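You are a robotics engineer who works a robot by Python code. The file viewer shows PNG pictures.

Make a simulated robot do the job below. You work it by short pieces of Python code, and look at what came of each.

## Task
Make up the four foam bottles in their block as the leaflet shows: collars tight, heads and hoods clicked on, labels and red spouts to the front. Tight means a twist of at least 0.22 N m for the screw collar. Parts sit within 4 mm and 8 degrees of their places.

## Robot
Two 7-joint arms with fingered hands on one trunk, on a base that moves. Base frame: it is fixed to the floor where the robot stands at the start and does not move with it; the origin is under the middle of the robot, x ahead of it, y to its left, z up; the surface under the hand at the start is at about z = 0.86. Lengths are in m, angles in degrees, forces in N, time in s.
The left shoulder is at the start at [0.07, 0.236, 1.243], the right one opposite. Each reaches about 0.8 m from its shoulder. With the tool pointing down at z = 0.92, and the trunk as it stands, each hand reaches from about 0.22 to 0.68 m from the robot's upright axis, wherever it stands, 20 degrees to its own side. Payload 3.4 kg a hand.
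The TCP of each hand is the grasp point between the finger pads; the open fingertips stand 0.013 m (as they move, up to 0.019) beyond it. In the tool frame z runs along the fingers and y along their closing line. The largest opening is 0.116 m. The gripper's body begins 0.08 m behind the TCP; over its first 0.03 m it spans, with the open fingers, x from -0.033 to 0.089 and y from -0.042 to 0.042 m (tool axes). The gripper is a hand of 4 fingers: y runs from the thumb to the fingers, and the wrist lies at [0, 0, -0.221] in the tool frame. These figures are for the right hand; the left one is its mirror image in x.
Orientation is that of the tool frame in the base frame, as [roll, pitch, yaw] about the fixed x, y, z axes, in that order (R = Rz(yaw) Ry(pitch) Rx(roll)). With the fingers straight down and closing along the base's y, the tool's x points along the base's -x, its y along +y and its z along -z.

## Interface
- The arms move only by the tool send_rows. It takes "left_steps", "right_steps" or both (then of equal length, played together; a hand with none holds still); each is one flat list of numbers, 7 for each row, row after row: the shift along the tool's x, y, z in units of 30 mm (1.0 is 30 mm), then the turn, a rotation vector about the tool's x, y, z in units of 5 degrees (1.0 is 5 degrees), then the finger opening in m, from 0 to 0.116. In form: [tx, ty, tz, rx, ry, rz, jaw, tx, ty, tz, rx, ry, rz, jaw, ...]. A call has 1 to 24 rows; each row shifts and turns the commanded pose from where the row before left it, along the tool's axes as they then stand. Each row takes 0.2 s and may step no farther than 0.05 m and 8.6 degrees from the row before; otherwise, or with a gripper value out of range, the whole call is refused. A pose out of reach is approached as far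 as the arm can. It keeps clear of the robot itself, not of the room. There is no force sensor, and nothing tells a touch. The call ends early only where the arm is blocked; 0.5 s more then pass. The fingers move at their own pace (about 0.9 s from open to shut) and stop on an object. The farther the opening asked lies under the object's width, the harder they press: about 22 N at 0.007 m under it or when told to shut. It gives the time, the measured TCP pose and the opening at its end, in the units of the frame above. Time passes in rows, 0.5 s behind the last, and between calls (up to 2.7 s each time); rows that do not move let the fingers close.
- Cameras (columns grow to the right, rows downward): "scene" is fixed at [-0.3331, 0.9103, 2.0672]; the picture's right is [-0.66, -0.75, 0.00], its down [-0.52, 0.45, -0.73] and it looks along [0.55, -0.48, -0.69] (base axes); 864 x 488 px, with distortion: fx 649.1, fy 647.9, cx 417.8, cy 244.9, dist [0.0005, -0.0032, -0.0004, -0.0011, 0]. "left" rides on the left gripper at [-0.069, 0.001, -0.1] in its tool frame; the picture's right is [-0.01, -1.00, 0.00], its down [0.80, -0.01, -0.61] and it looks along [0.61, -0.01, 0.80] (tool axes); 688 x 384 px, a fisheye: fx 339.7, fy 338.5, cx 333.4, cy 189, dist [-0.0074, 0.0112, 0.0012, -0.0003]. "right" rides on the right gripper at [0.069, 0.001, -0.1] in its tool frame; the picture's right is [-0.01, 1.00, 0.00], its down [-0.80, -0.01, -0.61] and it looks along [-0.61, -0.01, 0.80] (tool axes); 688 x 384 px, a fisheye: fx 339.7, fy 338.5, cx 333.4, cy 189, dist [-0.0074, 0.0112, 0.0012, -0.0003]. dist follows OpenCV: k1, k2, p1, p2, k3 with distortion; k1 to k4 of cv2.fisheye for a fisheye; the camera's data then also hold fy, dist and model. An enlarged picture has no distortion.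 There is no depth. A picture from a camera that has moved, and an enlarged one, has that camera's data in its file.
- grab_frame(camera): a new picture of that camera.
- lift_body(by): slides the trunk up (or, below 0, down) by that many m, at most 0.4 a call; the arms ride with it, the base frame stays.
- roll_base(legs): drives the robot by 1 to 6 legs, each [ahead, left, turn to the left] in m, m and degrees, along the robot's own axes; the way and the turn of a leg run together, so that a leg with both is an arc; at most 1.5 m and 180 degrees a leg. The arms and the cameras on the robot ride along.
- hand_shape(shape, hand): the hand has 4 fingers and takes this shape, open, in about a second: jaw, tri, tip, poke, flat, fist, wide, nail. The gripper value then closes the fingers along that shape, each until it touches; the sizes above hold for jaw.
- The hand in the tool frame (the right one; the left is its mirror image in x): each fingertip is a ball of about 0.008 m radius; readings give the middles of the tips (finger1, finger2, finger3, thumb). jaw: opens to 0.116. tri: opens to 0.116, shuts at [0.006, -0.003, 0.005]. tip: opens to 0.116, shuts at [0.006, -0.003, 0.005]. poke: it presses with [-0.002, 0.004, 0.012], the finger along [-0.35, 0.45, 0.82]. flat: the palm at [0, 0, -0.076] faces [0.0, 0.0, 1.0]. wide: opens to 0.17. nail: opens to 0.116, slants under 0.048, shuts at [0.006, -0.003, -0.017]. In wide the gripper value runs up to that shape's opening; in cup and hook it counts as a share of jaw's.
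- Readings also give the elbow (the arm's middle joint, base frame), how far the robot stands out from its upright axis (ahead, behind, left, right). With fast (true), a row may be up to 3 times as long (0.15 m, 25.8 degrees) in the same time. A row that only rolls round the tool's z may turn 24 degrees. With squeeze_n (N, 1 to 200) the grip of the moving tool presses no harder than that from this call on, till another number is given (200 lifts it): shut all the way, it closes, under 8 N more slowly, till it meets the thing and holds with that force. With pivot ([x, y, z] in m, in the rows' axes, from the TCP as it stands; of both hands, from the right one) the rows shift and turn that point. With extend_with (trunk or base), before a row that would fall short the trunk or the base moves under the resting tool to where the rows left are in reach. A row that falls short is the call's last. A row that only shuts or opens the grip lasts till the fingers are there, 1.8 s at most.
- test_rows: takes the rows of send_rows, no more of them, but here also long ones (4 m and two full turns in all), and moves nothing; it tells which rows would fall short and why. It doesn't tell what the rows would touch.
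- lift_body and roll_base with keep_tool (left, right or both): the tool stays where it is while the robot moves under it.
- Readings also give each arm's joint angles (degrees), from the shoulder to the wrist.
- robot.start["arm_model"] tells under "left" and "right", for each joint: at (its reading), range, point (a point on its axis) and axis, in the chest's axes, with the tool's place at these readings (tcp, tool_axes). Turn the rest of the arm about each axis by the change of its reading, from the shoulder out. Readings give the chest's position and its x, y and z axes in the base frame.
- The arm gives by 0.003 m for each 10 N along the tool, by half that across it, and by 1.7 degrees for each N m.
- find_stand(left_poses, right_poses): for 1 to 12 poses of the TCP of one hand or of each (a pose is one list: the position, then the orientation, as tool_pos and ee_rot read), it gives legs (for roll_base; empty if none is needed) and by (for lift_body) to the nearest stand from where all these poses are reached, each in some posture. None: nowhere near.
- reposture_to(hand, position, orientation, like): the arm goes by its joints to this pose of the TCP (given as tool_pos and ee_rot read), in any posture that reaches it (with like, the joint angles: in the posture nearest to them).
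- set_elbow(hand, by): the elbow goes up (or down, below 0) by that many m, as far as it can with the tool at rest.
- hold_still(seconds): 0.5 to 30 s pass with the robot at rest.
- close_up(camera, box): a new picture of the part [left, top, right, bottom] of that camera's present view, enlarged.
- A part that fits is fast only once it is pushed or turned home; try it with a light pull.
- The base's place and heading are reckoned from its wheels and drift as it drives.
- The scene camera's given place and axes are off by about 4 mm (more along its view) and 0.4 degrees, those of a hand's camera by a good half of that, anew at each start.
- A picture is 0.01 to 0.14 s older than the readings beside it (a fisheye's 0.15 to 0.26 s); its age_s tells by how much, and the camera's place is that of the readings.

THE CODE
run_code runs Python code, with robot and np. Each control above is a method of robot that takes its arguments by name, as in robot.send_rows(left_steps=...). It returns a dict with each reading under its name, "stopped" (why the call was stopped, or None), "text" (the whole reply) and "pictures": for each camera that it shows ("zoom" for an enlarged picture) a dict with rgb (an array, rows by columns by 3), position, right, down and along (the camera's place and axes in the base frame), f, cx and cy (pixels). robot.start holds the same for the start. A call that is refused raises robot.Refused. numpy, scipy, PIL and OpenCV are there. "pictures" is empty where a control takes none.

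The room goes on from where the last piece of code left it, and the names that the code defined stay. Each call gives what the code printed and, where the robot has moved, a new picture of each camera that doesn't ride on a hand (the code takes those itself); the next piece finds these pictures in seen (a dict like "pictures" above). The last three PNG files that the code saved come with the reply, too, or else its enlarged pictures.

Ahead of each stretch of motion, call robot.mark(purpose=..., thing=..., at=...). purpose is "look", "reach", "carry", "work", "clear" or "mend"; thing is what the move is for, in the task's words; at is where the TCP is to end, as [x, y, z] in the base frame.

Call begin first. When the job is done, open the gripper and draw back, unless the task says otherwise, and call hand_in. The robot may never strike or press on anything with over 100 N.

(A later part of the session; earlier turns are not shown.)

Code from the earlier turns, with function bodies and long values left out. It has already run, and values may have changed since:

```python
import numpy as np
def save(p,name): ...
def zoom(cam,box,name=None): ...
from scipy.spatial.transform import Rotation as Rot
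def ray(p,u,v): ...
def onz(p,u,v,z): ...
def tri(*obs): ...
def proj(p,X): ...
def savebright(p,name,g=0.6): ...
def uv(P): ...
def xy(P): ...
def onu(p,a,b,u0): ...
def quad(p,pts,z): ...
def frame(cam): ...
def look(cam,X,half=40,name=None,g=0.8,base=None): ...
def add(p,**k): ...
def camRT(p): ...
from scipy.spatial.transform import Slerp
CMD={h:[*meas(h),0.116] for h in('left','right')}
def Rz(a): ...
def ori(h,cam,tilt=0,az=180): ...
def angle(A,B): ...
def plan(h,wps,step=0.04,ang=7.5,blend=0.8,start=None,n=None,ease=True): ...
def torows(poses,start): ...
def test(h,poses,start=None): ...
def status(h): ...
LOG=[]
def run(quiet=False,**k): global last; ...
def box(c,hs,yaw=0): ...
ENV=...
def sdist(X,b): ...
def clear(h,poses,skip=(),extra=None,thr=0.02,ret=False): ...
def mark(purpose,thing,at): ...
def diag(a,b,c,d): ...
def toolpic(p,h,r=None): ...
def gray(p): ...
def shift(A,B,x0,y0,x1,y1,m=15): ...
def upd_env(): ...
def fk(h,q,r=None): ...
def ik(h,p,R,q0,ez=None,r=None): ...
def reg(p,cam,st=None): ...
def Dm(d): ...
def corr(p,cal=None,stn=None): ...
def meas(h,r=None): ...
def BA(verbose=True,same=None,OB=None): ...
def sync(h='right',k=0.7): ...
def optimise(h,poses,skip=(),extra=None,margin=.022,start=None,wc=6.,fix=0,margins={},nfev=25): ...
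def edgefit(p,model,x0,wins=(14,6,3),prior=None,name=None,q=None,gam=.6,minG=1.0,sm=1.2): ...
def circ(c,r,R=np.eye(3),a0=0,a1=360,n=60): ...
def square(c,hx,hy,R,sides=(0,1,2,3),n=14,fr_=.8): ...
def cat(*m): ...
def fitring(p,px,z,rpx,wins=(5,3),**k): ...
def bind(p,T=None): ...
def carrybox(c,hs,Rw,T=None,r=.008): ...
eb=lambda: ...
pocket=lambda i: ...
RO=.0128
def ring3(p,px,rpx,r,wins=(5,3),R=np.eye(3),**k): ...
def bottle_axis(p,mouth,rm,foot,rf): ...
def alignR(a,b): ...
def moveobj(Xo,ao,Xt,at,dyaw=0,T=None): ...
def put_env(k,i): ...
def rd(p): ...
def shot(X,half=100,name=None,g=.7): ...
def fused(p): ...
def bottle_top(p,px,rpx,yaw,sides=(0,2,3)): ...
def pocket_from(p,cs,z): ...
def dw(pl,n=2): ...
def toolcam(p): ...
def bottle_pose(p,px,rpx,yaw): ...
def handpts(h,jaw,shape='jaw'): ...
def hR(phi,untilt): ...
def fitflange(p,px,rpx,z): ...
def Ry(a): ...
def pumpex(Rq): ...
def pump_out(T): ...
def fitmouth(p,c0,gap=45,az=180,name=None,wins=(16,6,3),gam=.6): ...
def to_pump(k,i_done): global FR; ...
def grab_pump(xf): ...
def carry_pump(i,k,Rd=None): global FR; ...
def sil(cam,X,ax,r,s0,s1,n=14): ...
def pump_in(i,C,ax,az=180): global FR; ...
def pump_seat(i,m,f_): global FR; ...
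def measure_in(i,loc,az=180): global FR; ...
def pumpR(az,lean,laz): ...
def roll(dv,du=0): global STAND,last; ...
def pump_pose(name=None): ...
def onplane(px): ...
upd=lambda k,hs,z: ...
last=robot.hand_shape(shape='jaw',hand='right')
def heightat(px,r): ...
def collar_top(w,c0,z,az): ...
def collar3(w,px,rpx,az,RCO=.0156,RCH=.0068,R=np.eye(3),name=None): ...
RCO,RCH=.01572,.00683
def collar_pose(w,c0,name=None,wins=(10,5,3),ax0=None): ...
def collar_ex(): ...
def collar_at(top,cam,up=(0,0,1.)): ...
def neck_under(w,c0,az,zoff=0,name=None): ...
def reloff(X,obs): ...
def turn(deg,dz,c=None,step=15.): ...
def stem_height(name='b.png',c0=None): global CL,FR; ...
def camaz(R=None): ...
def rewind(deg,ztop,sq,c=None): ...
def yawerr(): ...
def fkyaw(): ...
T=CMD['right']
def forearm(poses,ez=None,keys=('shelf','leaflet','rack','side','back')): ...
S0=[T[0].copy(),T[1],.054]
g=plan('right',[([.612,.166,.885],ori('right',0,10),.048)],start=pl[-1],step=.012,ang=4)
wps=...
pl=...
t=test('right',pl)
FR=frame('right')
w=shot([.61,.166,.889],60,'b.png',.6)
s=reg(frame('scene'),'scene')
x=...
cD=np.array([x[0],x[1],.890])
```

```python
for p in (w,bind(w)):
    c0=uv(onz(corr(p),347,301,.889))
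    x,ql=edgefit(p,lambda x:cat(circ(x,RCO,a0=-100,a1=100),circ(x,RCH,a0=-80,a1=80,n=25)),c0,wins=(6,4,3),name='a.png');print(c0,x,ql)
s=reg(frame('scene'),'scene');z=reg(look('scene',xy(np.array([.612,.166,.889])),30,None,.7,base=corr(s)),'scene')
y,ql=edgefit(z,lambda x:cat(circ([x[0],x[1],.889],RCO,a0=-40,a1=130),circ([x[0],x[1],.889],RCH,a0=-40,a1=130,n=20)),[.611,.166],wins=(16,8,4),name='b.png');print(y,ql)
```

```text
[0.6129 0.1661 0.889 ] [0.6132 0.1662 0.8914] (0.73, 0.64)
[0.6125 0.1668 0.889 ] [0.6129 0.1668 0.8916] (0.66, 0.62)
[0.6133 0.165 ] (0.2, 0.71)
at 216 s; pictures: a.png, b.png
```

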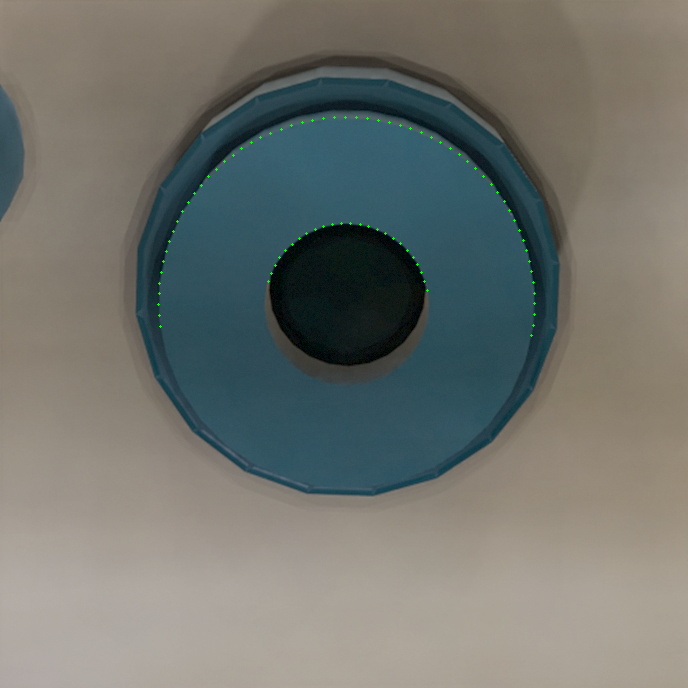

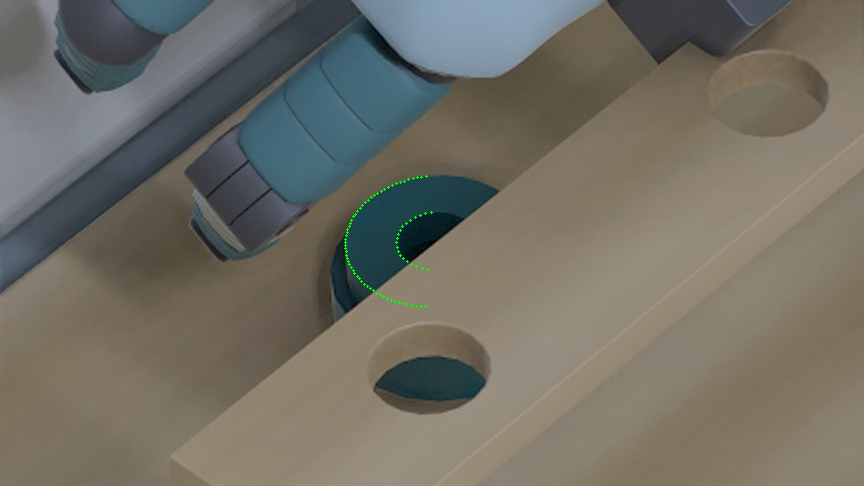

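```python
cD=np.array([.613,.1667,.8905]);ENV['collD']=box([.613,.1667,.879],[.0135,.0135,.011])
R=ori('right',0,10.5);G=(np.array([cD[0],cD[1],.8822])-R@[0,.0005,.0045],R,.048)
g=plan('right',[G],step=.012,ang=4.5)
clear('right',g,thr=.03);forearm(g,ez=1.14);print(test('right',g))
mark('reach','collar for the rose bottle',G[0])
run(right=dw(g,1))
FR=frame('right');savebright(FR,'a.png',.6)
```

```text
clear: {'shelf': (0.0221, 3, [0.0, 0.0, -0.221]), 'back': (0.0128, 5, [0.075, 0.0, -0.103]), 'table': (0.0012, 5, [-0.019, -0.032, 0.005]), 'rack': (0.013, 2, [-0.019, -0.028, -0.11]), 'collD': (0.0092, 4, [-0.019, 0.032, 0.005])}
forearm {'shelf': (0.012, 1), 'leaflet': (0.034, 2), 'rack': (0.079, 5), 'side': (0.247, 0), 'back': (0.076, 5)} 
 qmin [ 65.  16. -79.  65.  42. -78. 139.] qmax [ 66.  24. -77.  82.  59. -71. 152.] end [ 66.  16. -77.  65.  59. -78. 139.]
every row is in reach
right fingertips at the last pose, as now bent (base frame): [[0.607, 0.221, 0.887], [0.57, 0.215, 0.88], [0.561, 0.281, 0.879], [0.598, 0.285, 0.885]]
right t 217.3 pos [0.6129 0.167  0.8883] err mm [ 0.7 -0.2  1.7] rot err [-0.3  -0.1  -0.16] open 0.0491 
  q [63.2, 16.2, -72.4, 66.4, 54.7, -80.8, 137.8] elbow [ 0.341 -0.039  1.13 ] chest z 1.2448 stopped None
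at 217 s; pictures: scene, a.png
```

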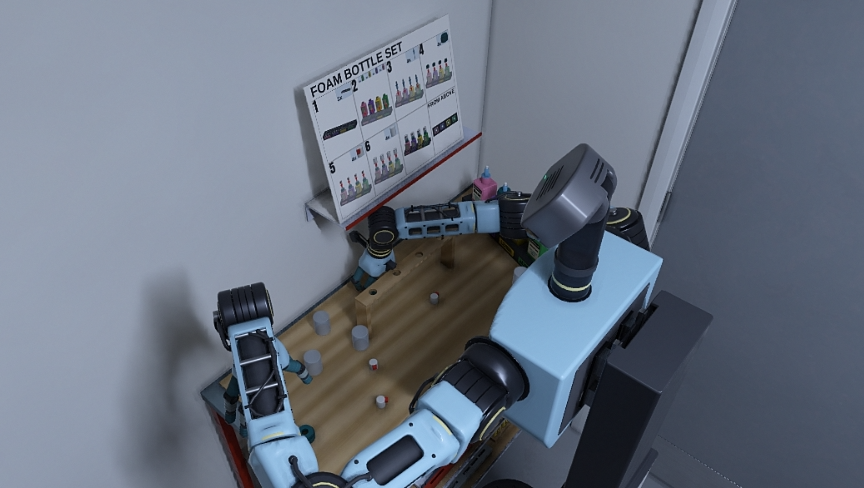

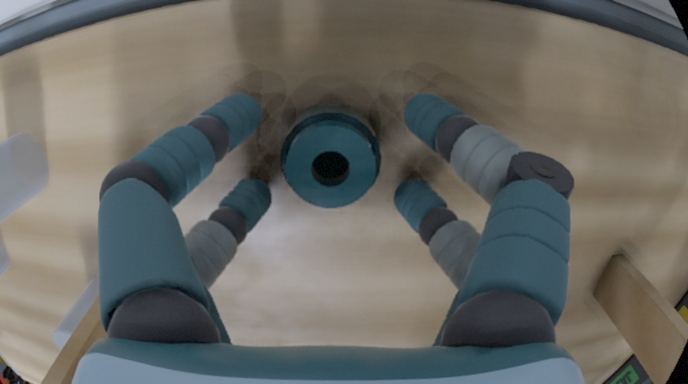

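```python
T=CMD['right']
run(right=[(T[0],T[1],0.)],squeeze_n=11);print(last['right_fingertips'])
w=bind(zoom('right',[254,90,414,250]))
c,ax=collar_pose(w,cD+[0,0,0],'a.png',wins=(18,8,3))
```

```text
right t 219.2 pos [0.6115 0.1667 0.8879] err mm [-0.6 -0.5  1.3] rot err [-0.39 -0.2  -0.08] open 0.0139 
  q [63.1, 16.3, -72.4, 66.7, 54.6, -80.9, 138.0] elbow [ 0.344 -0.039  1.13 ] chest z 1.2448 stopped None
[[0.0183, 0.012, 0.0025], [-0.0193, 0.0152, 0.0037], [-0.0189, -0.0129, 0.0034], [0.0196, -0.0104, 0.0023]]
collar top [0.6136 0.165  0.8904] axis [-0.0007 -0.0095  1.    ] (0.22, 0.95) in tool [ 0.002   0.0022 -0.0034] [ 0.1815  0.0095 -0.9833]
at 219 s; pictures: scene, a.png
```

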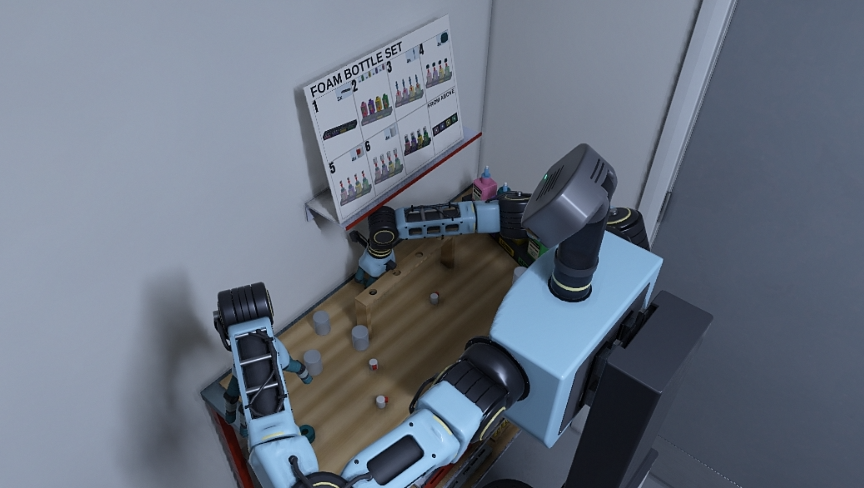

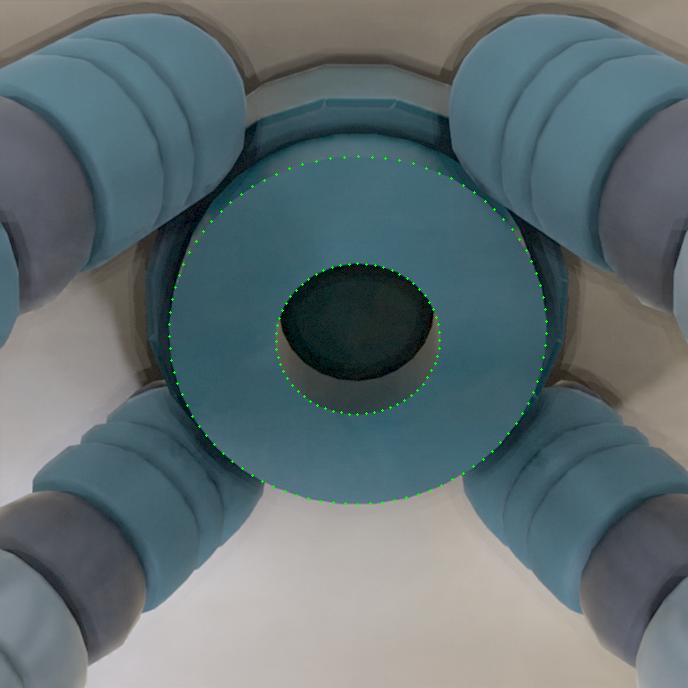

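```python
T=CMD['right'];CL=T[1].T@(c-T[0]);AL=T[1].T@np.array([0,0,1.])
def collar_ex(): return np.array([[*(CL-AL*.012+[.009*np.cos(a),.009*np.sin(a),0]),.01] for a in np.arange(0,6.28,.78)])
E=collar_at([.5885,-.2565,1.060],-25)
wps=[([.626,.166,.906],ori('right',0,21),0.,.015),([.641,.15,.925],ori('right',0,32),0.,.025),([.643,.02,.94],ori('right',0,35),0.),([.625,-.08,.96],ori('right',-4,33),0.),([.60,-.165,.995],ori('right',-18,27),0.),([.592,-.215,1.05],ori('right',-25,17,165),0.,.03),(E[0],E[1],0.,.025)]
pl=plan('right',wps)
ENV.pop('collD',None)
clear('right',pl,extra=collar_ex(),thr=.025)
pl=optimise('right',pl,extra=collar_ex(),fix=3,margin=.024,margins={'in1':.015,'in0':.012,'back':.02,'pinkN':.015,'pink':.015,'rack':.02,'shelf':.03})
clear('right',pl,extra=collar_ex(),thr=.025);forearm(pl[:12],ez=1.15);forearm(pl[10:],ez=1.21);t=test('right',pl);print(t)
for p,R,j in pl: print(p.round(3),round(camaz(R)),R[:,2].round(2))
```

```text
clear: {'shelf': (-0.0134, 13, [0.0, 0.0, -0.135]), 'back': (0.0151, 0, [0.075, 0.0, -0.103]), 'table': (0.0042, 0, [-0.009, 0.002, 0.008]), 'rack': (0.013, 1, [-0.019, -0.028, -0.11]), 'in1': (0.0239, 12, [-0.019, 0.045, -0.045]), 'in0': (0.0069, 15, [-0.006, 0.009, 0.008])}
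max step 0.043 10.3 rows 17
clear: {'shelf': (0.0065, 16, [-0.019, -0.028, -0.11]), 'back': (0.0151, 0, [0.075, 0.0, -0.103]), 'table': (0.0042, 0, [-0.009, 0.002, 0.008]), 'rack': (0.013, 1, [-0.019, -0.028, -0.11]), 'pinkN': (0.0246, 11, [-0.019, 0.045, -0.045]), 'in1': (0.0177, 11, [-0.019, 0.034, -0.072]), 'in0': (0.0084, 16, [-0.009, 0.002, 0.008]), 'coll1': (0.0221, 11, [-0.019, 0.045, -0.045])}
forearm {'shelf': (0.013, 2), 'leaflet': (0.033, 1), 'rack': (0.081, 0), 'side': (0.07, 11), 'back': (0.084, 0)} 
 qmin [ 20.  18. -82.  68.  42. -75. 102.] qmax [ 68.  67. -14.  97.  84. -50. 152.] end [ 20.  67. -14.  90.  84. -58. 102.]
forearm {'shelf': (0.051, 0), 'leaflet': (0.039, 6), 'rack': (0.194, 0), 'side': (0.038, 3), 'back': (0.111, 6)} 
 qmin [ 42.  60. -71.  65.  68. -94. 101.] qmax [ 71.  80. -42.  94. 101. -40. 115.] end [ 71.  60. -54.  65.  68. -94. 115.]
every row is in reach
right fingertips at the last pose, as now bent (base frame): [[0.632, -0.187, 1.058], [0.596, -0.179, 1.05], [0.604, -0.152, 1.05], [0.639, -0.166, 1.058]]
[0.616 0.167 0.892] 0 [ 0.24 -0.   -0.97]
[0.625 0.165 0.904] 0 [ 0.34 -0.   -0.94]
[0.634 0.157 0.916] 0 [ 0.46 -0.   -0.89]
[0.644 0.136 0.929] 0 [ 0.54  0.02 -0.84]
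[0.647 0.099 0.936] 0 [ 0.57  0.03 -0.82]
[0.649 0.061 0.943] 0 [ 0.59  0.06 -0.8 ]
[0.649 0.022 0.95 ] 0 [ 0.61  0.09 -0.78]
[ 0.644 -0.017  0.959] -2 [ 0.62  0.12 -0.77]
[ 0.636 -0.057  0.969] -4 [ 0.63  0.17 -0.76]
[ 0.627 -0.096  0.982] -7 [ 0.63  0.21 -0.75]
[ 0.614 -0.135  0.997] -13 [ 0.62  0.25 -0.74]
[ 0.601 -0.172  1.013] -18 [ 0.6   0.29 -0.75]
[ 0.59  -0.202  1.03 ] -21 [ 0.57  0.28 -0.77]
[ 0.583 -0.224  1.048] -22 [ 0.5   0.24 -0.83]
[ 0.581 -0.241  1.06 ] -23 [ 0.41  0.15 -0.9 ]
[ 0.582 -0.256  1.06 ] -23 [ 0.29  0.05 -0.96]
[ 0.588 -0.254  1.056] -25 [ 0.17 -0.08 -0.98]
at 219 s; pictures: scene
```

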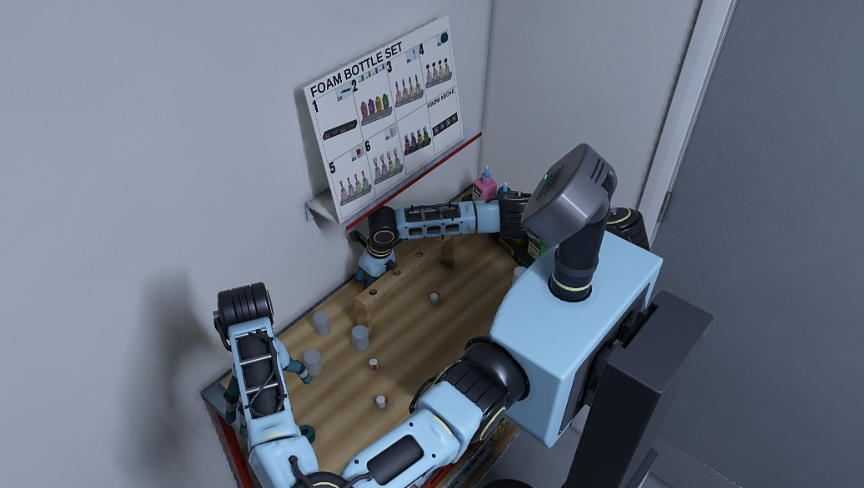

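```python
E=collar_at([.5885,-.2565,1.060],5)
wps=[([.626,.166,.906],ori('right',0,21),0.,.015),([.641,.15,.925],ori('right',0,32),0.,.025),([.643,.02,.94],ori('right',0,35),0.),([.628,-.08,.96],ori('right',-3,35),0.),([.605,-.165,1.0],ori('right',-8,35,190),0.),([.59,-.22,1.05],ori('right',-3,28,192),0.,.03),(E[0],E[1],0.,.025)]
pl=plan('right',wps)
pl=optimise('right',pl,extra=collar_ex(),fix=3,margin=.024,margins={'in1':.015,'in0':.012,'back':.02,'pinkN':.015,'pink':.015,'rack':.02,'shelf':.027})
clear('right',pl,extra=collar_ex(),thr=.025);forearm(pl[:12],ez=1.15);forearm(pl[10:],ez=1.21)
a=[CMD['right']]+pl;mx=max(angle(a[i][1],a[i+1][1]) for i in range(len(pl)))
for p,R,j in pl[9:]: print(p.round(3),round(camaz(R)),R[:,2].round(2))
t=test('right',pl);print(t)
cl=clear('right',pl,extra=collar_ex(),ret=True)
if 'every row' in t and cl['shelf'][0]>.014:
    mark('carry','collar for the rose bottle',E[0])
    run(right=dw(pl),fast=bool(mx>8.5))
    FR=frame('right');savebright(FR,'a.png',.6)
    w=bind(zoom('right',[254,70,414,230]));T=CMD['right']
    c,ax=collar_pose(w,T[0]+T[1]@CL,'b.png',wins=(18,8,3))
```

```text
max step 0.042 9.1 rows 18
clear: {'shelf': (0.0206, 17, [0.019, -0.028, -0.11]), 'back': (0.0151, 0, [0.075, 0.0, -0.103]), 'table': (0.0042, 0, [-0.009, 0.002, 0.008]), 'rack': (0.013, 1, [-0.019, -0.028, -0.11]), 'pinkN': (0.019, 11, [-0.019, 0.045, -0.045]), 'in1': (0.0195, 11, [-0.019, 0.028, -0.09]), 'in0': (0.0085, 17, [-0.009, 0.002, 0.008]), 'coll1': (0.0232, 11, [-0.019, 0.039, -0.058])}
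forearm {'shelf': (0.011, 4), 'leaflet': (0.033, 1), 'rack': (0.081, 0), 'side': (0.071, 11), 'back': (0.084, 0)} 
 qmin [ 23.  18. -82.  68.  43. -75. 102.] qmax [ 68.  67. -18.  96.  78. -55. 151.] end [ 23.  67. -18.  91.  78. -58. 102.]
forearm {'shelf': (0.041, 0), 'leaflet': (0.059, 7), 'rack': (0.178, 0), 'side': (0.033, 4), 'back': (0.115, 7)} 
 qmin [ 43.  60. -76.  62.  73. -94.  82.] qmax [ 71.  80. -40.  94.  97. -43. 115.] end [ 71.  60. -52.  62.  73. -94.  82.]
[ 0.626 -0.1    0.968] -6 [ 0.59  0.11 -0.8 ]
[ 0.615 -0.137  0.984] -9 [ 0.59  0.17 -0.79]
[ 0.604 -0.172  1.003] -12 [ 0.59  0.22 -0.77]
[ 0.594 -0.198  1.023] -11 [ 0.58  0.24 -0.78]
[ 0.586 -0.219  1.044] -8 [ 0.54  0.24 -0.81]
[ 0.582 -0.235  1.059] -4 [ 0.48  0.21 -0.85]
[ 0.582 -0.245  1.061] 0 [ 0.38  0.15 -0.91]
[ 0.584 -0.253  1.06 ] 4 [ 0.26  0.08 -0.96]
[ 0.587 -0.254  1.056] 5 [ 0.18  0.02 -0.98]
every row is in reach
right fingertips at the last pose, as now bent (base frame): [[0.638, -0.179, 1.058], [0.602, -0.189, 1.05], [0.596, -0.162, 1.05], [0.633, -0.156, 1.058]]
right t 224.2 pos [ 0.5864 -0.2552  1.0583] err mm [-0.6 -0.8  2. ] rot err [-0.29 -0.13 -0.06] open 0.0128 
  q [74.7, 62.5, -59.5, 63.5, 77.0, -91.1, 83.0] elbow [ 0.246 -0.22   1.222] chest z 1.2469 stopped None
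collar top [ 0.5903 -0.2568  1.0589] axis [ 0.0478 -0.0289  0.9984] (0.3, 0.78) in tool [ 0.0036  0.0027 -0.0021] [ 0.2263  0.0329 -0.9735]
at 224 s; pictures: scene, a.png, b.png
```

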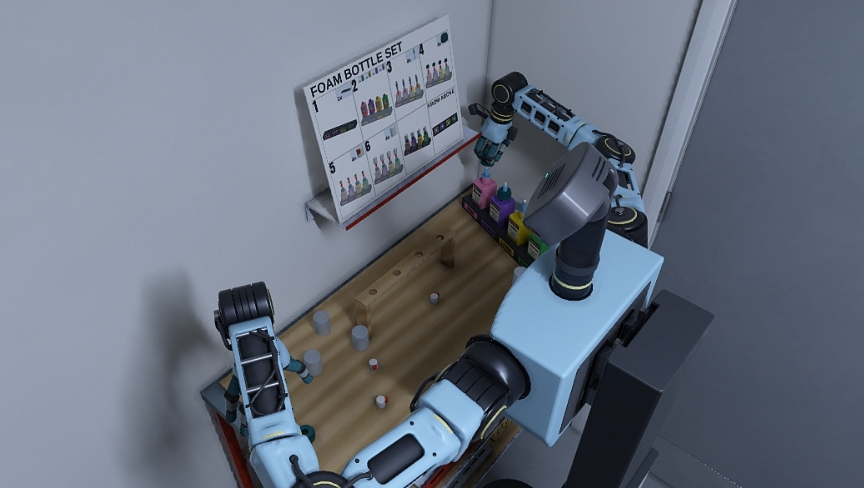

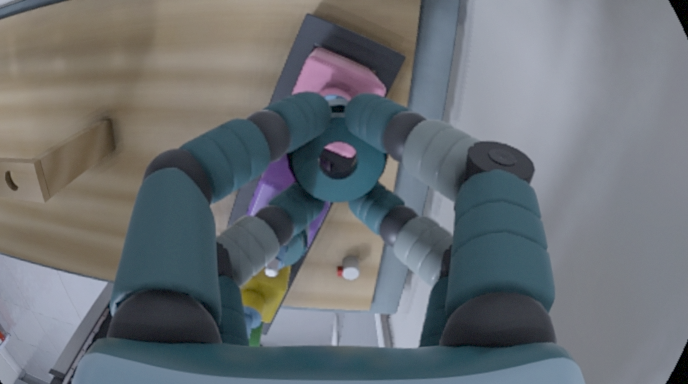

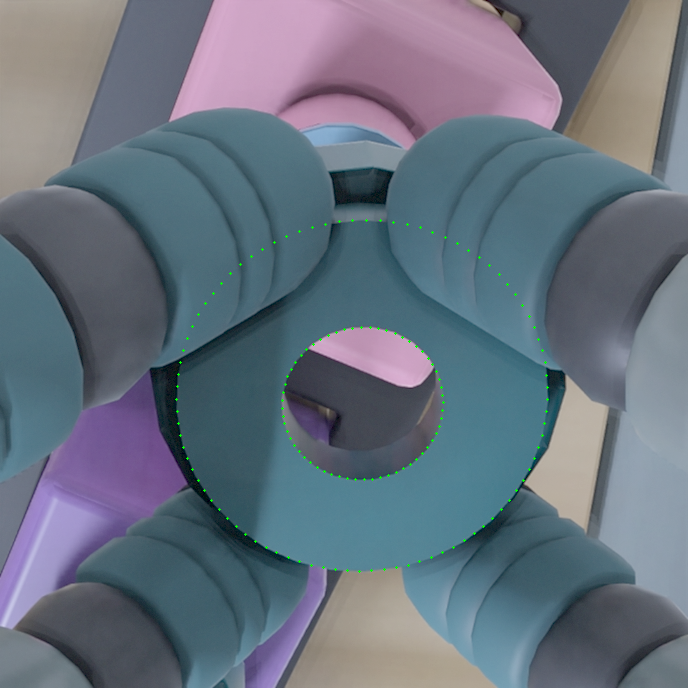

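```python
print(last['right_fingertips'])
s=reg(frame('scene'),'scene');z=reg(look('scene',xy(np.array([.5885,-.2565,1.03])),40,'a.png',.6,base=corr(s)),'scene')
q=corr(z)
print(proj(q,xy(np.array([[.5885,-.2565,1.027],[.5885,-.2565,.996],c]))))
w2=bind(zoom('right',[254,70,414,230]));c2,ax2=collar_pose(w2,c,'b.png',wins=(8,3),ax0=ax)
```

```text
[[0.0192, 0.0123, 0.0027], [-0.0195, 0.0133, 0.0026], [-0.0194, -0.011, 0.0025], [0.0197, -0.0082, 0.002]]
[[436.14   259.4078]
 [426.903  359.4791]
 [440.6836 150.385 ]]
collar top [ 0.5903 -0.2568  1.059 ] axis [ 0.0481 -0.0299  0.9984] (0.32, 0.77) in tool [ 0.0036  0.0027 -0.0021] [ 0.2265  0.034  -0.9734]
at 224 s; pictures: a.png, b.png
```

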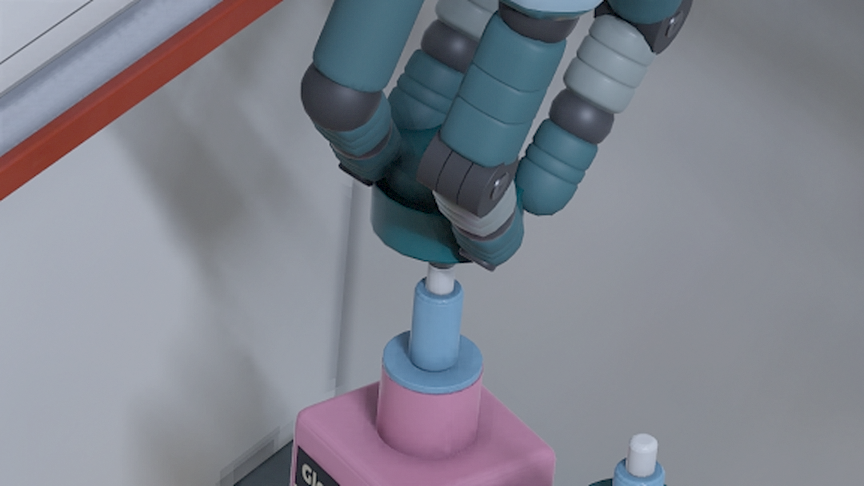

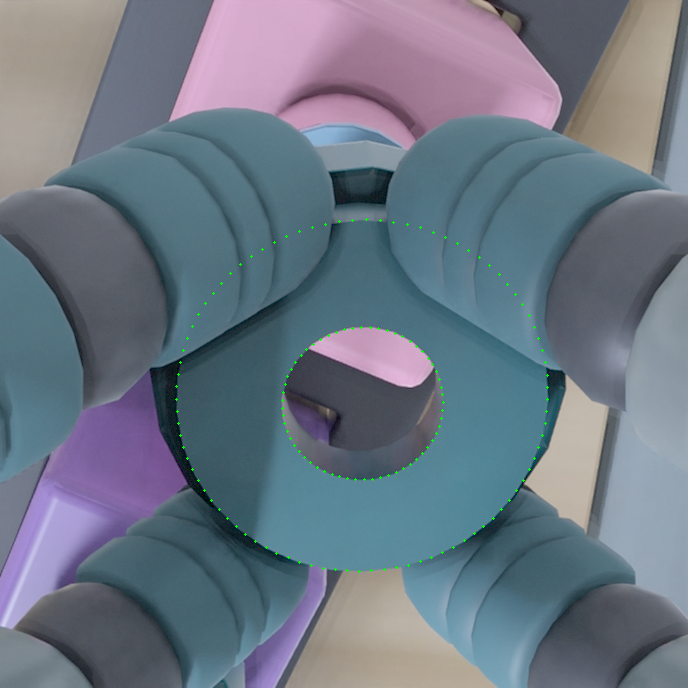

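```python
n_,q1=edgefit(w2,lambda x:circ([x[0],x[1],.9712],RO,a0=-55,a1=55),[.5885,-.2565],wins=(16,6,3),name='b.png');print('hand neck foot',n_,q1,RO)
f_,q2=edgefit(z,lambda x:circ([x[0],x[1],.9957],.0124,a0=10,a1=250),[.590,-.257],wins=(10,5,3),name='a.png');print('scene flange',f_,q2)
g_,q2=edgefit(z,lambda x:circ([x[0],x[1],.9712],RO,a0=50,a1=210),[.590,-.257],wins=(10,5,3));print('scene neck foot',g_,q2)
cb=c-ax*.022
Rc=alignR([0,0,1],ax)
b_,q3=edgefit(z,lambda x:circ([x[0],x[1],cb[2]],.0168,Rc,a0=45,a1=135),cb[:2],wins=(12,5,3),name='c.png');print('scene collar bottom',b_,q3,'hand',cb)
print('scene cam',uv(q['position']))
```

```text
hand neck foot [ 0.5874 -0.2543] (0.14, 0.9) 0.0128
scene flange [ 0.5868 -0.2561] (0.85, 0.78)
scene neck foot [ 0.5912 -0.2615] (1.41, 0.53)
scene collar bottom [ 0.5885 -0.2574] (0.35, 0.92) hand [ 0.5892 -0.2562  1.037 ]
scene cam [-0.1974  0.9378  2.062 ]
at 224 s; pictures: b.png, a.png, c.png
```

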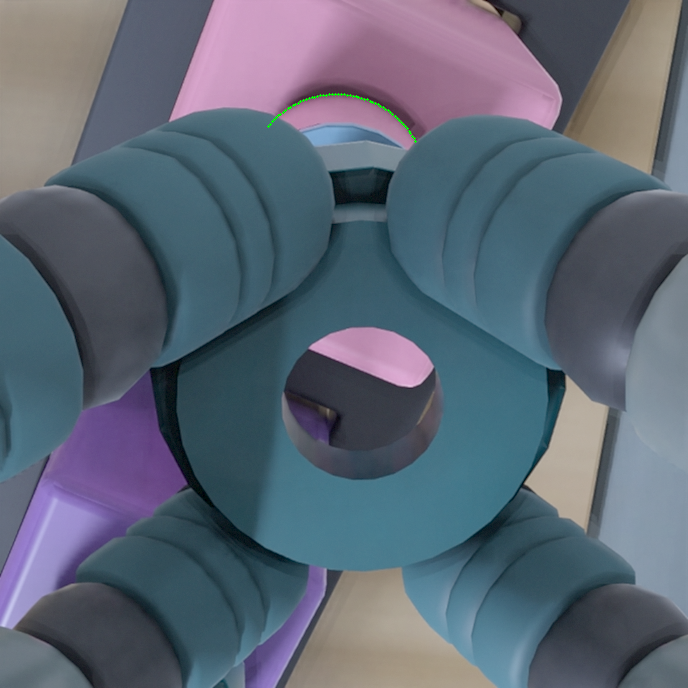

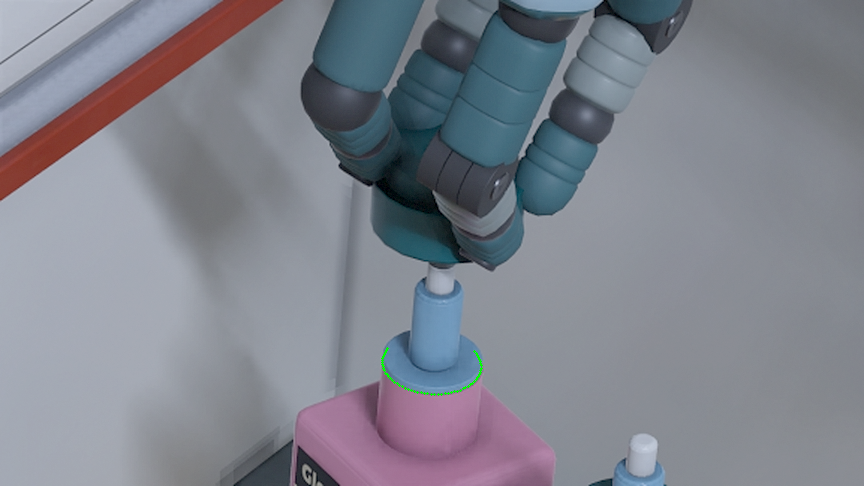

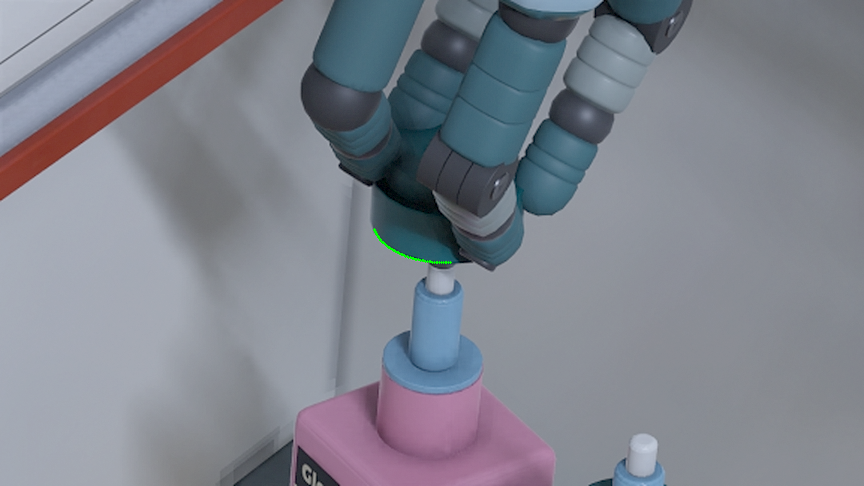

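```python
T=CMD['right'];CL=T[1].T@(c-T[0]);AL=T[1].T@ax
cx=np.array([.5873,-.2545])
E1=collar_at([*cx,1.046],5);E2=collar_at([*cx,1.0275],5)
pl=plan('right',[(E1[0],E1[1],0.,.013),(E2[0],E2[1],0.,.01)],blend=.3)
clear('right',pl,thr=.025)
mark('carry','collar for the rose bottle',E2[0])
run(right=dw(pl,1));print(last['right_fingertips'])
w=bind(zoom('right',[254,70,414,230]));T=CMD['right']
c,ax=collar_pose(w,T[0]+T[1]@CL,'b.png',wins=(12,6,3))
s=reg(frame('scene'),'scene');z=reg(look('scene',xy(np.array([.5885,-.2565,1.01])),40,'a.png',.6,base=corr(s)),'scene')
```

```text
clear: {'shelf': (0.0183, 0, [0.019, -0.028, -0.11]), 'pinkN': (0.0111, 3, [-0.019, 0.008, 0.005]), 'in0': (0.0014, 3, [0.019, 0.008, 0.005])}
right t 225.7 pos [ 0.5843 -0.2516  1.0244] err mm [ 0.2  0.6 -0.2] rot err [0.11 0.29 0.1 ] open 0.0124 
  q [68.4, 66.2, -59.5, 70.2, 77.5, -83.8, 86.0] elbow [ 0.226 -0.227  1.209] chest z 1.2469 stopped None
[[0.0192, 0.0123, 0.0027], [-0.0195, 0.0133, 0.0026], [-0.0194, -0.011, 0.0025], [0.0186, -0.0078, 0.0018]]
collar top [ 0.5872 -0.2544  1.0274] axis [-0.0017  0.0053  1.    ] (0.24, 0.77) in tool [ 0.0035  0.0026 -0.002 ] [ 0.2251  0.0275 -0.974 ]
at 226 s; pictures: scene, b.png, a.png
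```

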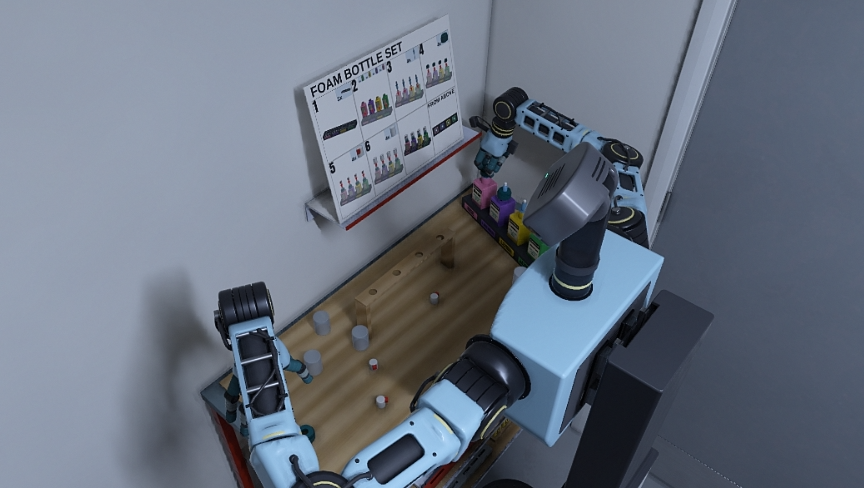

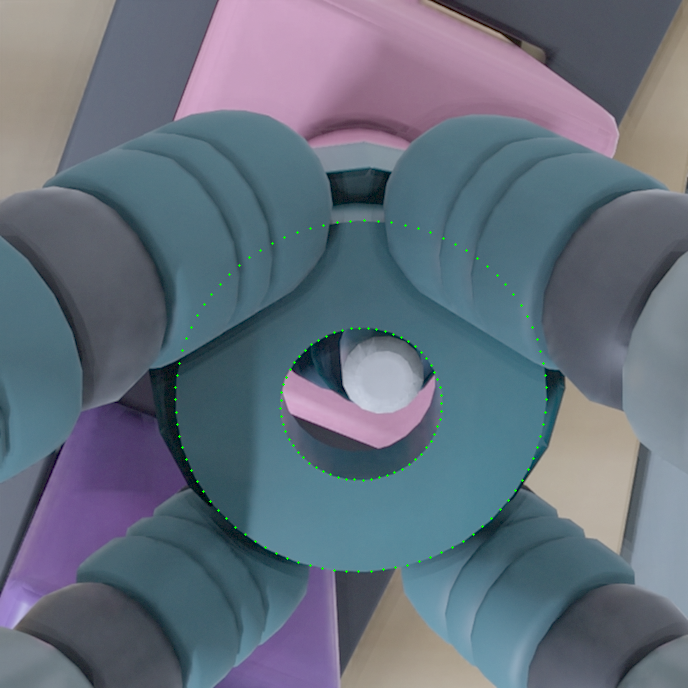

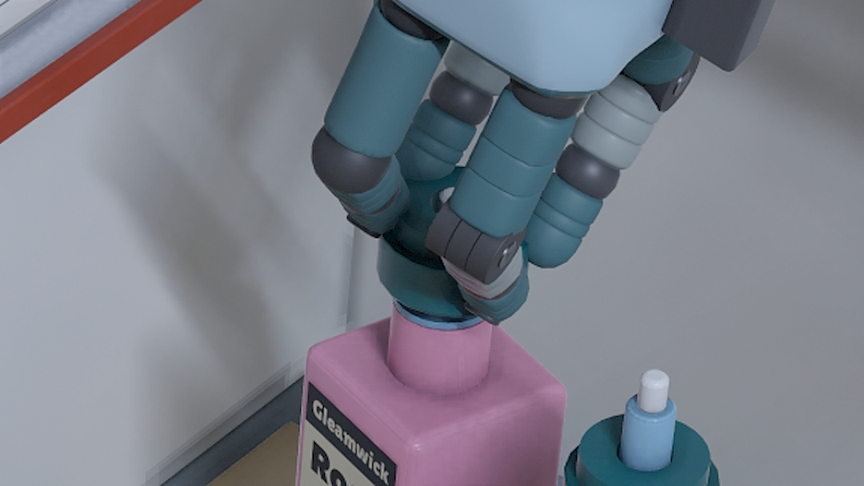

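```python
T=CMD['right'];CL=T[1].T@(c-T[0]);cx=c[:2]+[.0019,-.00185]
p1=T[0]+[.0019,-.00185,-.0005];p2=p1+[0,0,-.0055]
run(right=dw([(p1,T[1],0.),(p1,T[1],0.),(p2,T[1],0.)],1));print(last['right_fingertips'])
w=bind(zoom('right',[254,70,414,230]));T=CMD['right']
c,ax=collar_pose(w,T[0]+T[1]@CL,'b.png',wins=(12,6,3))
s=reg(frame('scene'),'scene');z=reg(look('scene',xy(np.array([.5885,-.2565,1.01])),40,'a.png',.6,base=corr(s)),'scene')
```

```text
right t 227.2 pos [ 0.5862 -0.2539  1.0185] err mm [ 0.2  0.1 -0.1] rot err [-0.26  0.05  0.11] open 0.0131 
  q [67.9, 65.7, -59.6, 69.4, 77.0, -82.9, 85.6] elbow [ 0.232 -0.229  1.21 ] chest z 1.2469 stopped None
[[0.0192, 0.0123, 0.0027], [-0.0195, 0.0133, 0.0026], [-0.0194, -0.011, 0.0025], [0.0186, -0.0078, 0.0018]]
collar top [ 0.589  -0.2561  1.0213] axis [-0.0037  0.015   0.9999] (0.22, 0.74) in tool [ 0.0033  0.0024 -0.0019] [ 0.224   0.0176 -0.9744]
at 227 s; pictures: scene, b.png, a.png
```

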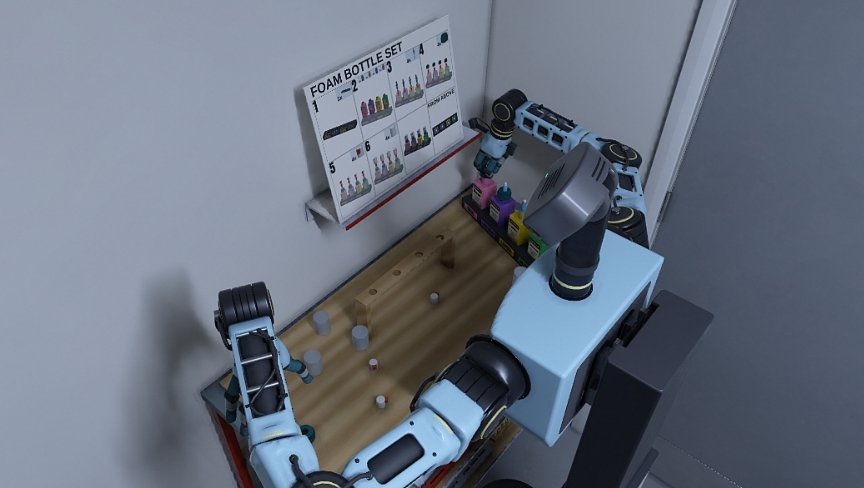

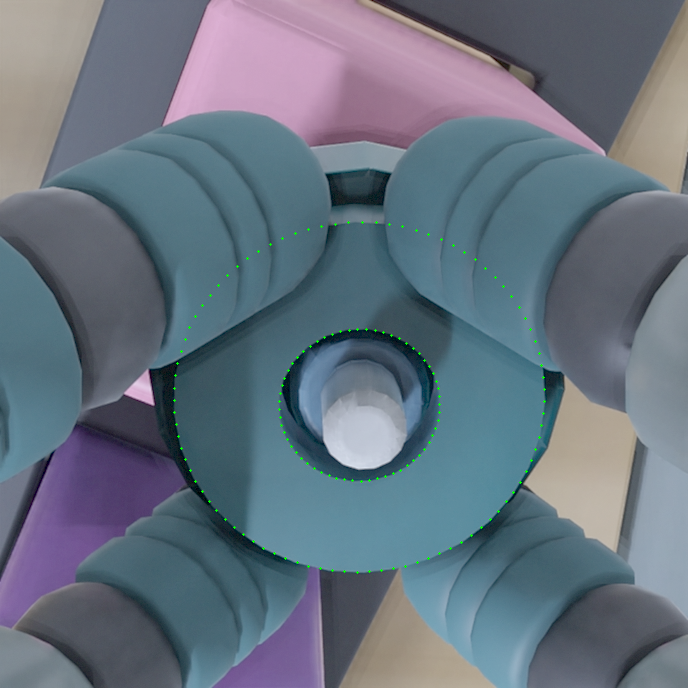

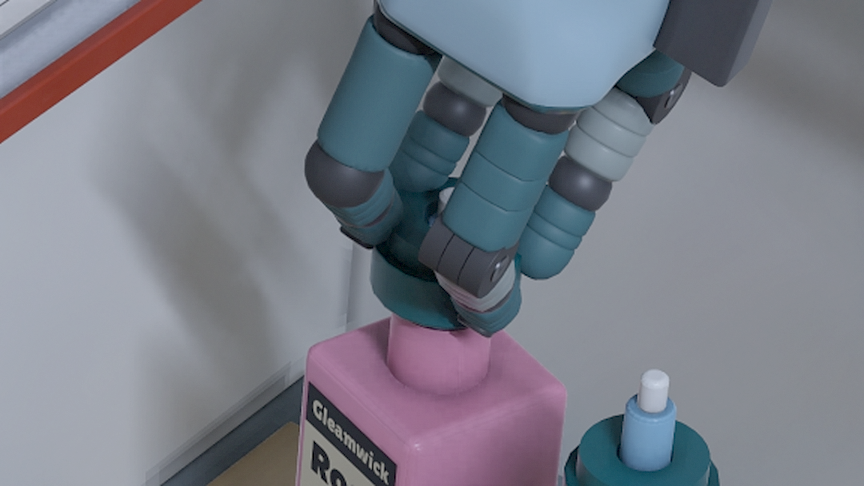

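```python
T=CMD['right'];cx=c[:2]+[.0000,-.0002]
p1=T[0]+[0,-.0002,-.005];p2=T[0]+[0,-.0002,-.0105]
run(right=dw([(p1,T[1],0.),(p2,T[1],0.)],1));print(last['right_fingertips'])
w=bind(zoom('right',[254,70,414,230]));T=CMD['right']
c,ax=collar_pose(w,T[0]+T[1]@CL,'b.png',wins=(12,6,3))
s=reg(frame('scene'),'scene');z=reg(look('scene',xy(np.array([.5885,-.2565,1.01])),40,'a.png',.6,base=corr(s)),'scene')
```

```text
right t 228.4 pos [ 0.5866 -0.2538  1.0092] err mm [0.6 0.4 1.1] rot err [-0.25 -0.05  0.11] open 0.0132 
  q [66.7, 65.6, -59.8, 69.2, 76.9, -81.5, 85.6] elbow [ 0.231 -0.23   1.207] chest z 1.2469 stopped None
[[0.0192, 0.0123, 0.0027], [-0.0195, 0.0133, 0.0026], [-0.0194, -0.011, 0.0025], [0.0186, -0.0078, 0.0018]]
collar top [ 0.5891 -0.2564  1.011 ] axis [-0.0052 -0.0018  1.    ] (0.36, 0.6) in tool [ 0.0035  0.0025 -0.0021] [ 0.221   0.0343 -0.9747]
at 228 s; pictures: scene, b.png, a.png
```

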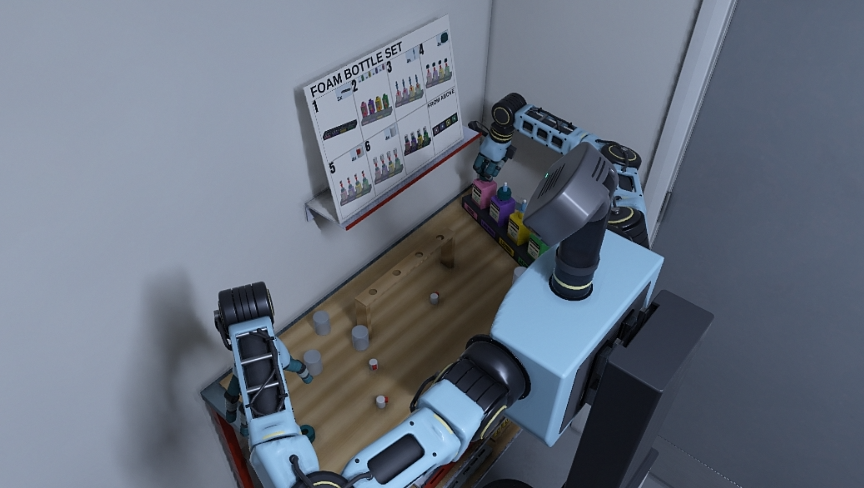

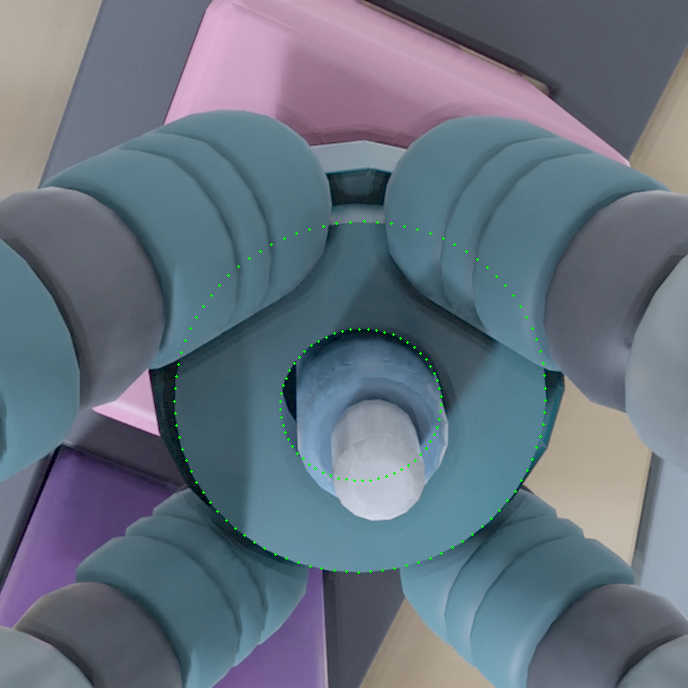

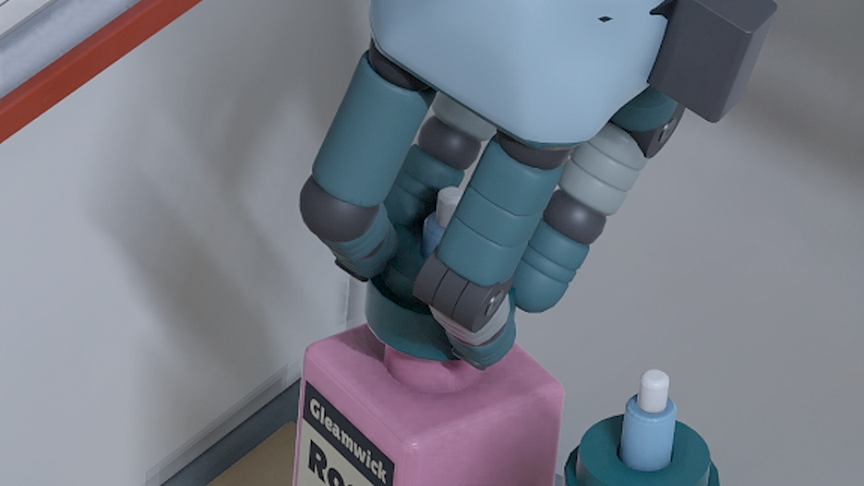

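```python
def rewind_pl(deg,ztop,c=None,op=.04):
    c=cx if c is None else c;T=list(CMD['right']);a0=camaz();n=int(np.ceil(deg/22))+1;w=np.ones(n);w[0]=w[-1]=.5;pl=[(T[0],T[1],op)]
    R0=ori('right',a0);p0=T[0]
    for t in np.cumsum(w)/w.sum():
        R=ori('right',a0+deg*t);k=min(1,t*3);Rk=Rz(deg*t)@Slerp([0,1],Rot.from_matrix([T[1],R0]))(k).as_matrix()
        pl.append((p0*(1-k)+k*(np.array([*c,ztop])-R@[0,.0007,-.0088]),Rk,op))
    return pl+[pl[-1],(pl[-1][0],pl[-1][1],0.)]
cx=np.array([.5891,-.2570])
pl=rewind_pl(240,1.0105)
clear('right',pl[:-1],thr=.025);forearm(pl);t=test('right',pl);print(t)
a=[CMD['right']]+pl;print(max(angle(a[i][1],a[i+1][1]) for i in range(len(pl))))
if 'every row' in t:
    mark('work','collar on the rose bottle',pl[-1][0])
    run(right=pl,fast=True,squeeze_n=6);print(last['right_fingertips'])
    CL=np.array([0,.0007,-.0088]);x,h=stem_height('b.png')
```

```text
clear: {'pink': (0.0157, 13, [-0.019, 0.028, 0.005]), 'pinkN': (0.0048, 12, [-0.019, 0.028, 0.005]), 'in1': (0.0151, 2, [-0.019, -0.044, -0.032]), 'in0': (0.0134, 0, [0.019, 0.028, 0.005]), 'coll1': (0.0157, 3, [-0.019, -0.039, -0.02])}
forearm {'shelf': (0.018, 10), 'leaflet': (0.045, 5), 'rack': (0.248, 12), 'side': (0.044, 2), 'back': (0.07, 14)} 
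 qmin [  68.   48.  -62.   42.   69.  -95. -165.] qmax [ 74.  65. -59.  69.  79. -81.  86.] end [  74.   48.  -59.   42.   69.  -95. -165.]
every row is in reach
right fingertips at the last pose, as now bent (base frame): [[0.603, -0.187, 1.0], [0.612, -0.15, 1.0], [0.636, -0.158, 1.0], [0.622, -0.193, 1.001]]
22.169933750566955
right t 233.7 pos [ 0.5898 -0.2573  1.003 ] err mm [ 0.1 -0.   1.3] rot err [-0.23  0.22  0.07] open 0.0158 
  q [80.7, 50.7, -73.7, 42.5, 79.2, -91.8, -164.4] elbow [ 0.297 -0.181  1.222] chest z 1.2459 stopped None
[[0.019, 0.0168, 0.0043], [-0.0194, 0.0159, 0.0038], [-0.0192, -0.0146, 0.0052], [0.0188, -0.0141, 0.0043]]
collar in tool [ 0.001   0.0013 -0.0076] (0.44, 0.8) stem over collar 16.19 mm (0.16, 0.83)
at 234 s; pictures: scene, b.png
```

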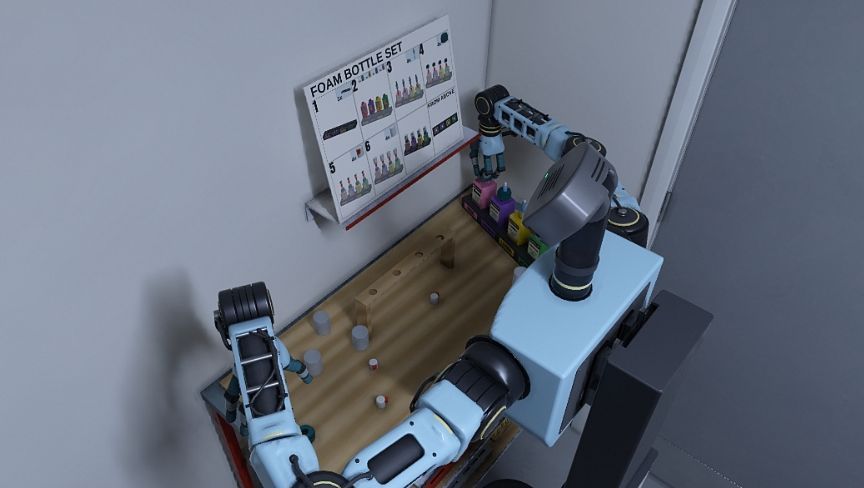

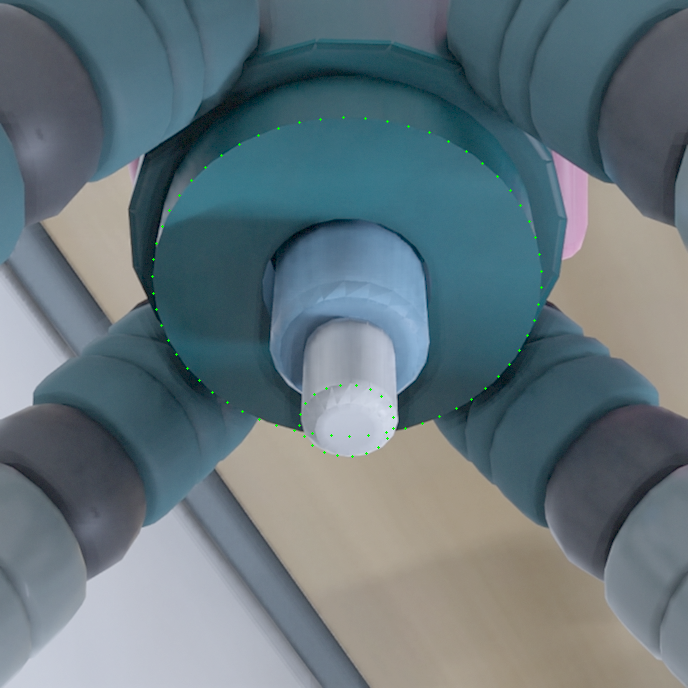

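```python
def stroke(deg,push=0.,sq=None):
    pl=turn(deg,.003*deg/360)
    pl=[(p-[0,0,push*min(1,(i+1)/2)],R,j) for i,(p,R,j) in enumerate(pl)]
    t=test('right',pl);assert 'every row' in t,t
    run(right=dw(pl,1),fast=True,**({'squeeze_n':sq} if sq else {}));print(last['right_fingertips'],'fk yaw',fkyaw()[2].round(2))
stroke(326,.002)
x,h=stem_height('b.png')
```

```text
right t 238.9 pos [ 0.59   -0.2553  0.9998] err mm [0.2 1.6 2.8] rot err [ 0.13 -0.18 -0.33] open 0.0148 
  q [75.5, 49.4, -61.2, 42.7, 70.8, -94.6, 161.3] elbow [ 0.295 -0.178  1.21 ] chest z 1.2419 stopped None
[[0.0191, 0.0163, 0.0042], [-0.0194, 0.0159, 0.0038], [-0.0187, -0.0141, 0.0049], [0.0188, -0.0141, 0.0043]] fk yaw -0.17
collar in tool [ 0.0009  0.0014 -0.0077] (0.49, 0.94) stem over collar 19.21 mm (0.19, 1.0)
at 239 s; pictures: scene, b.png
```

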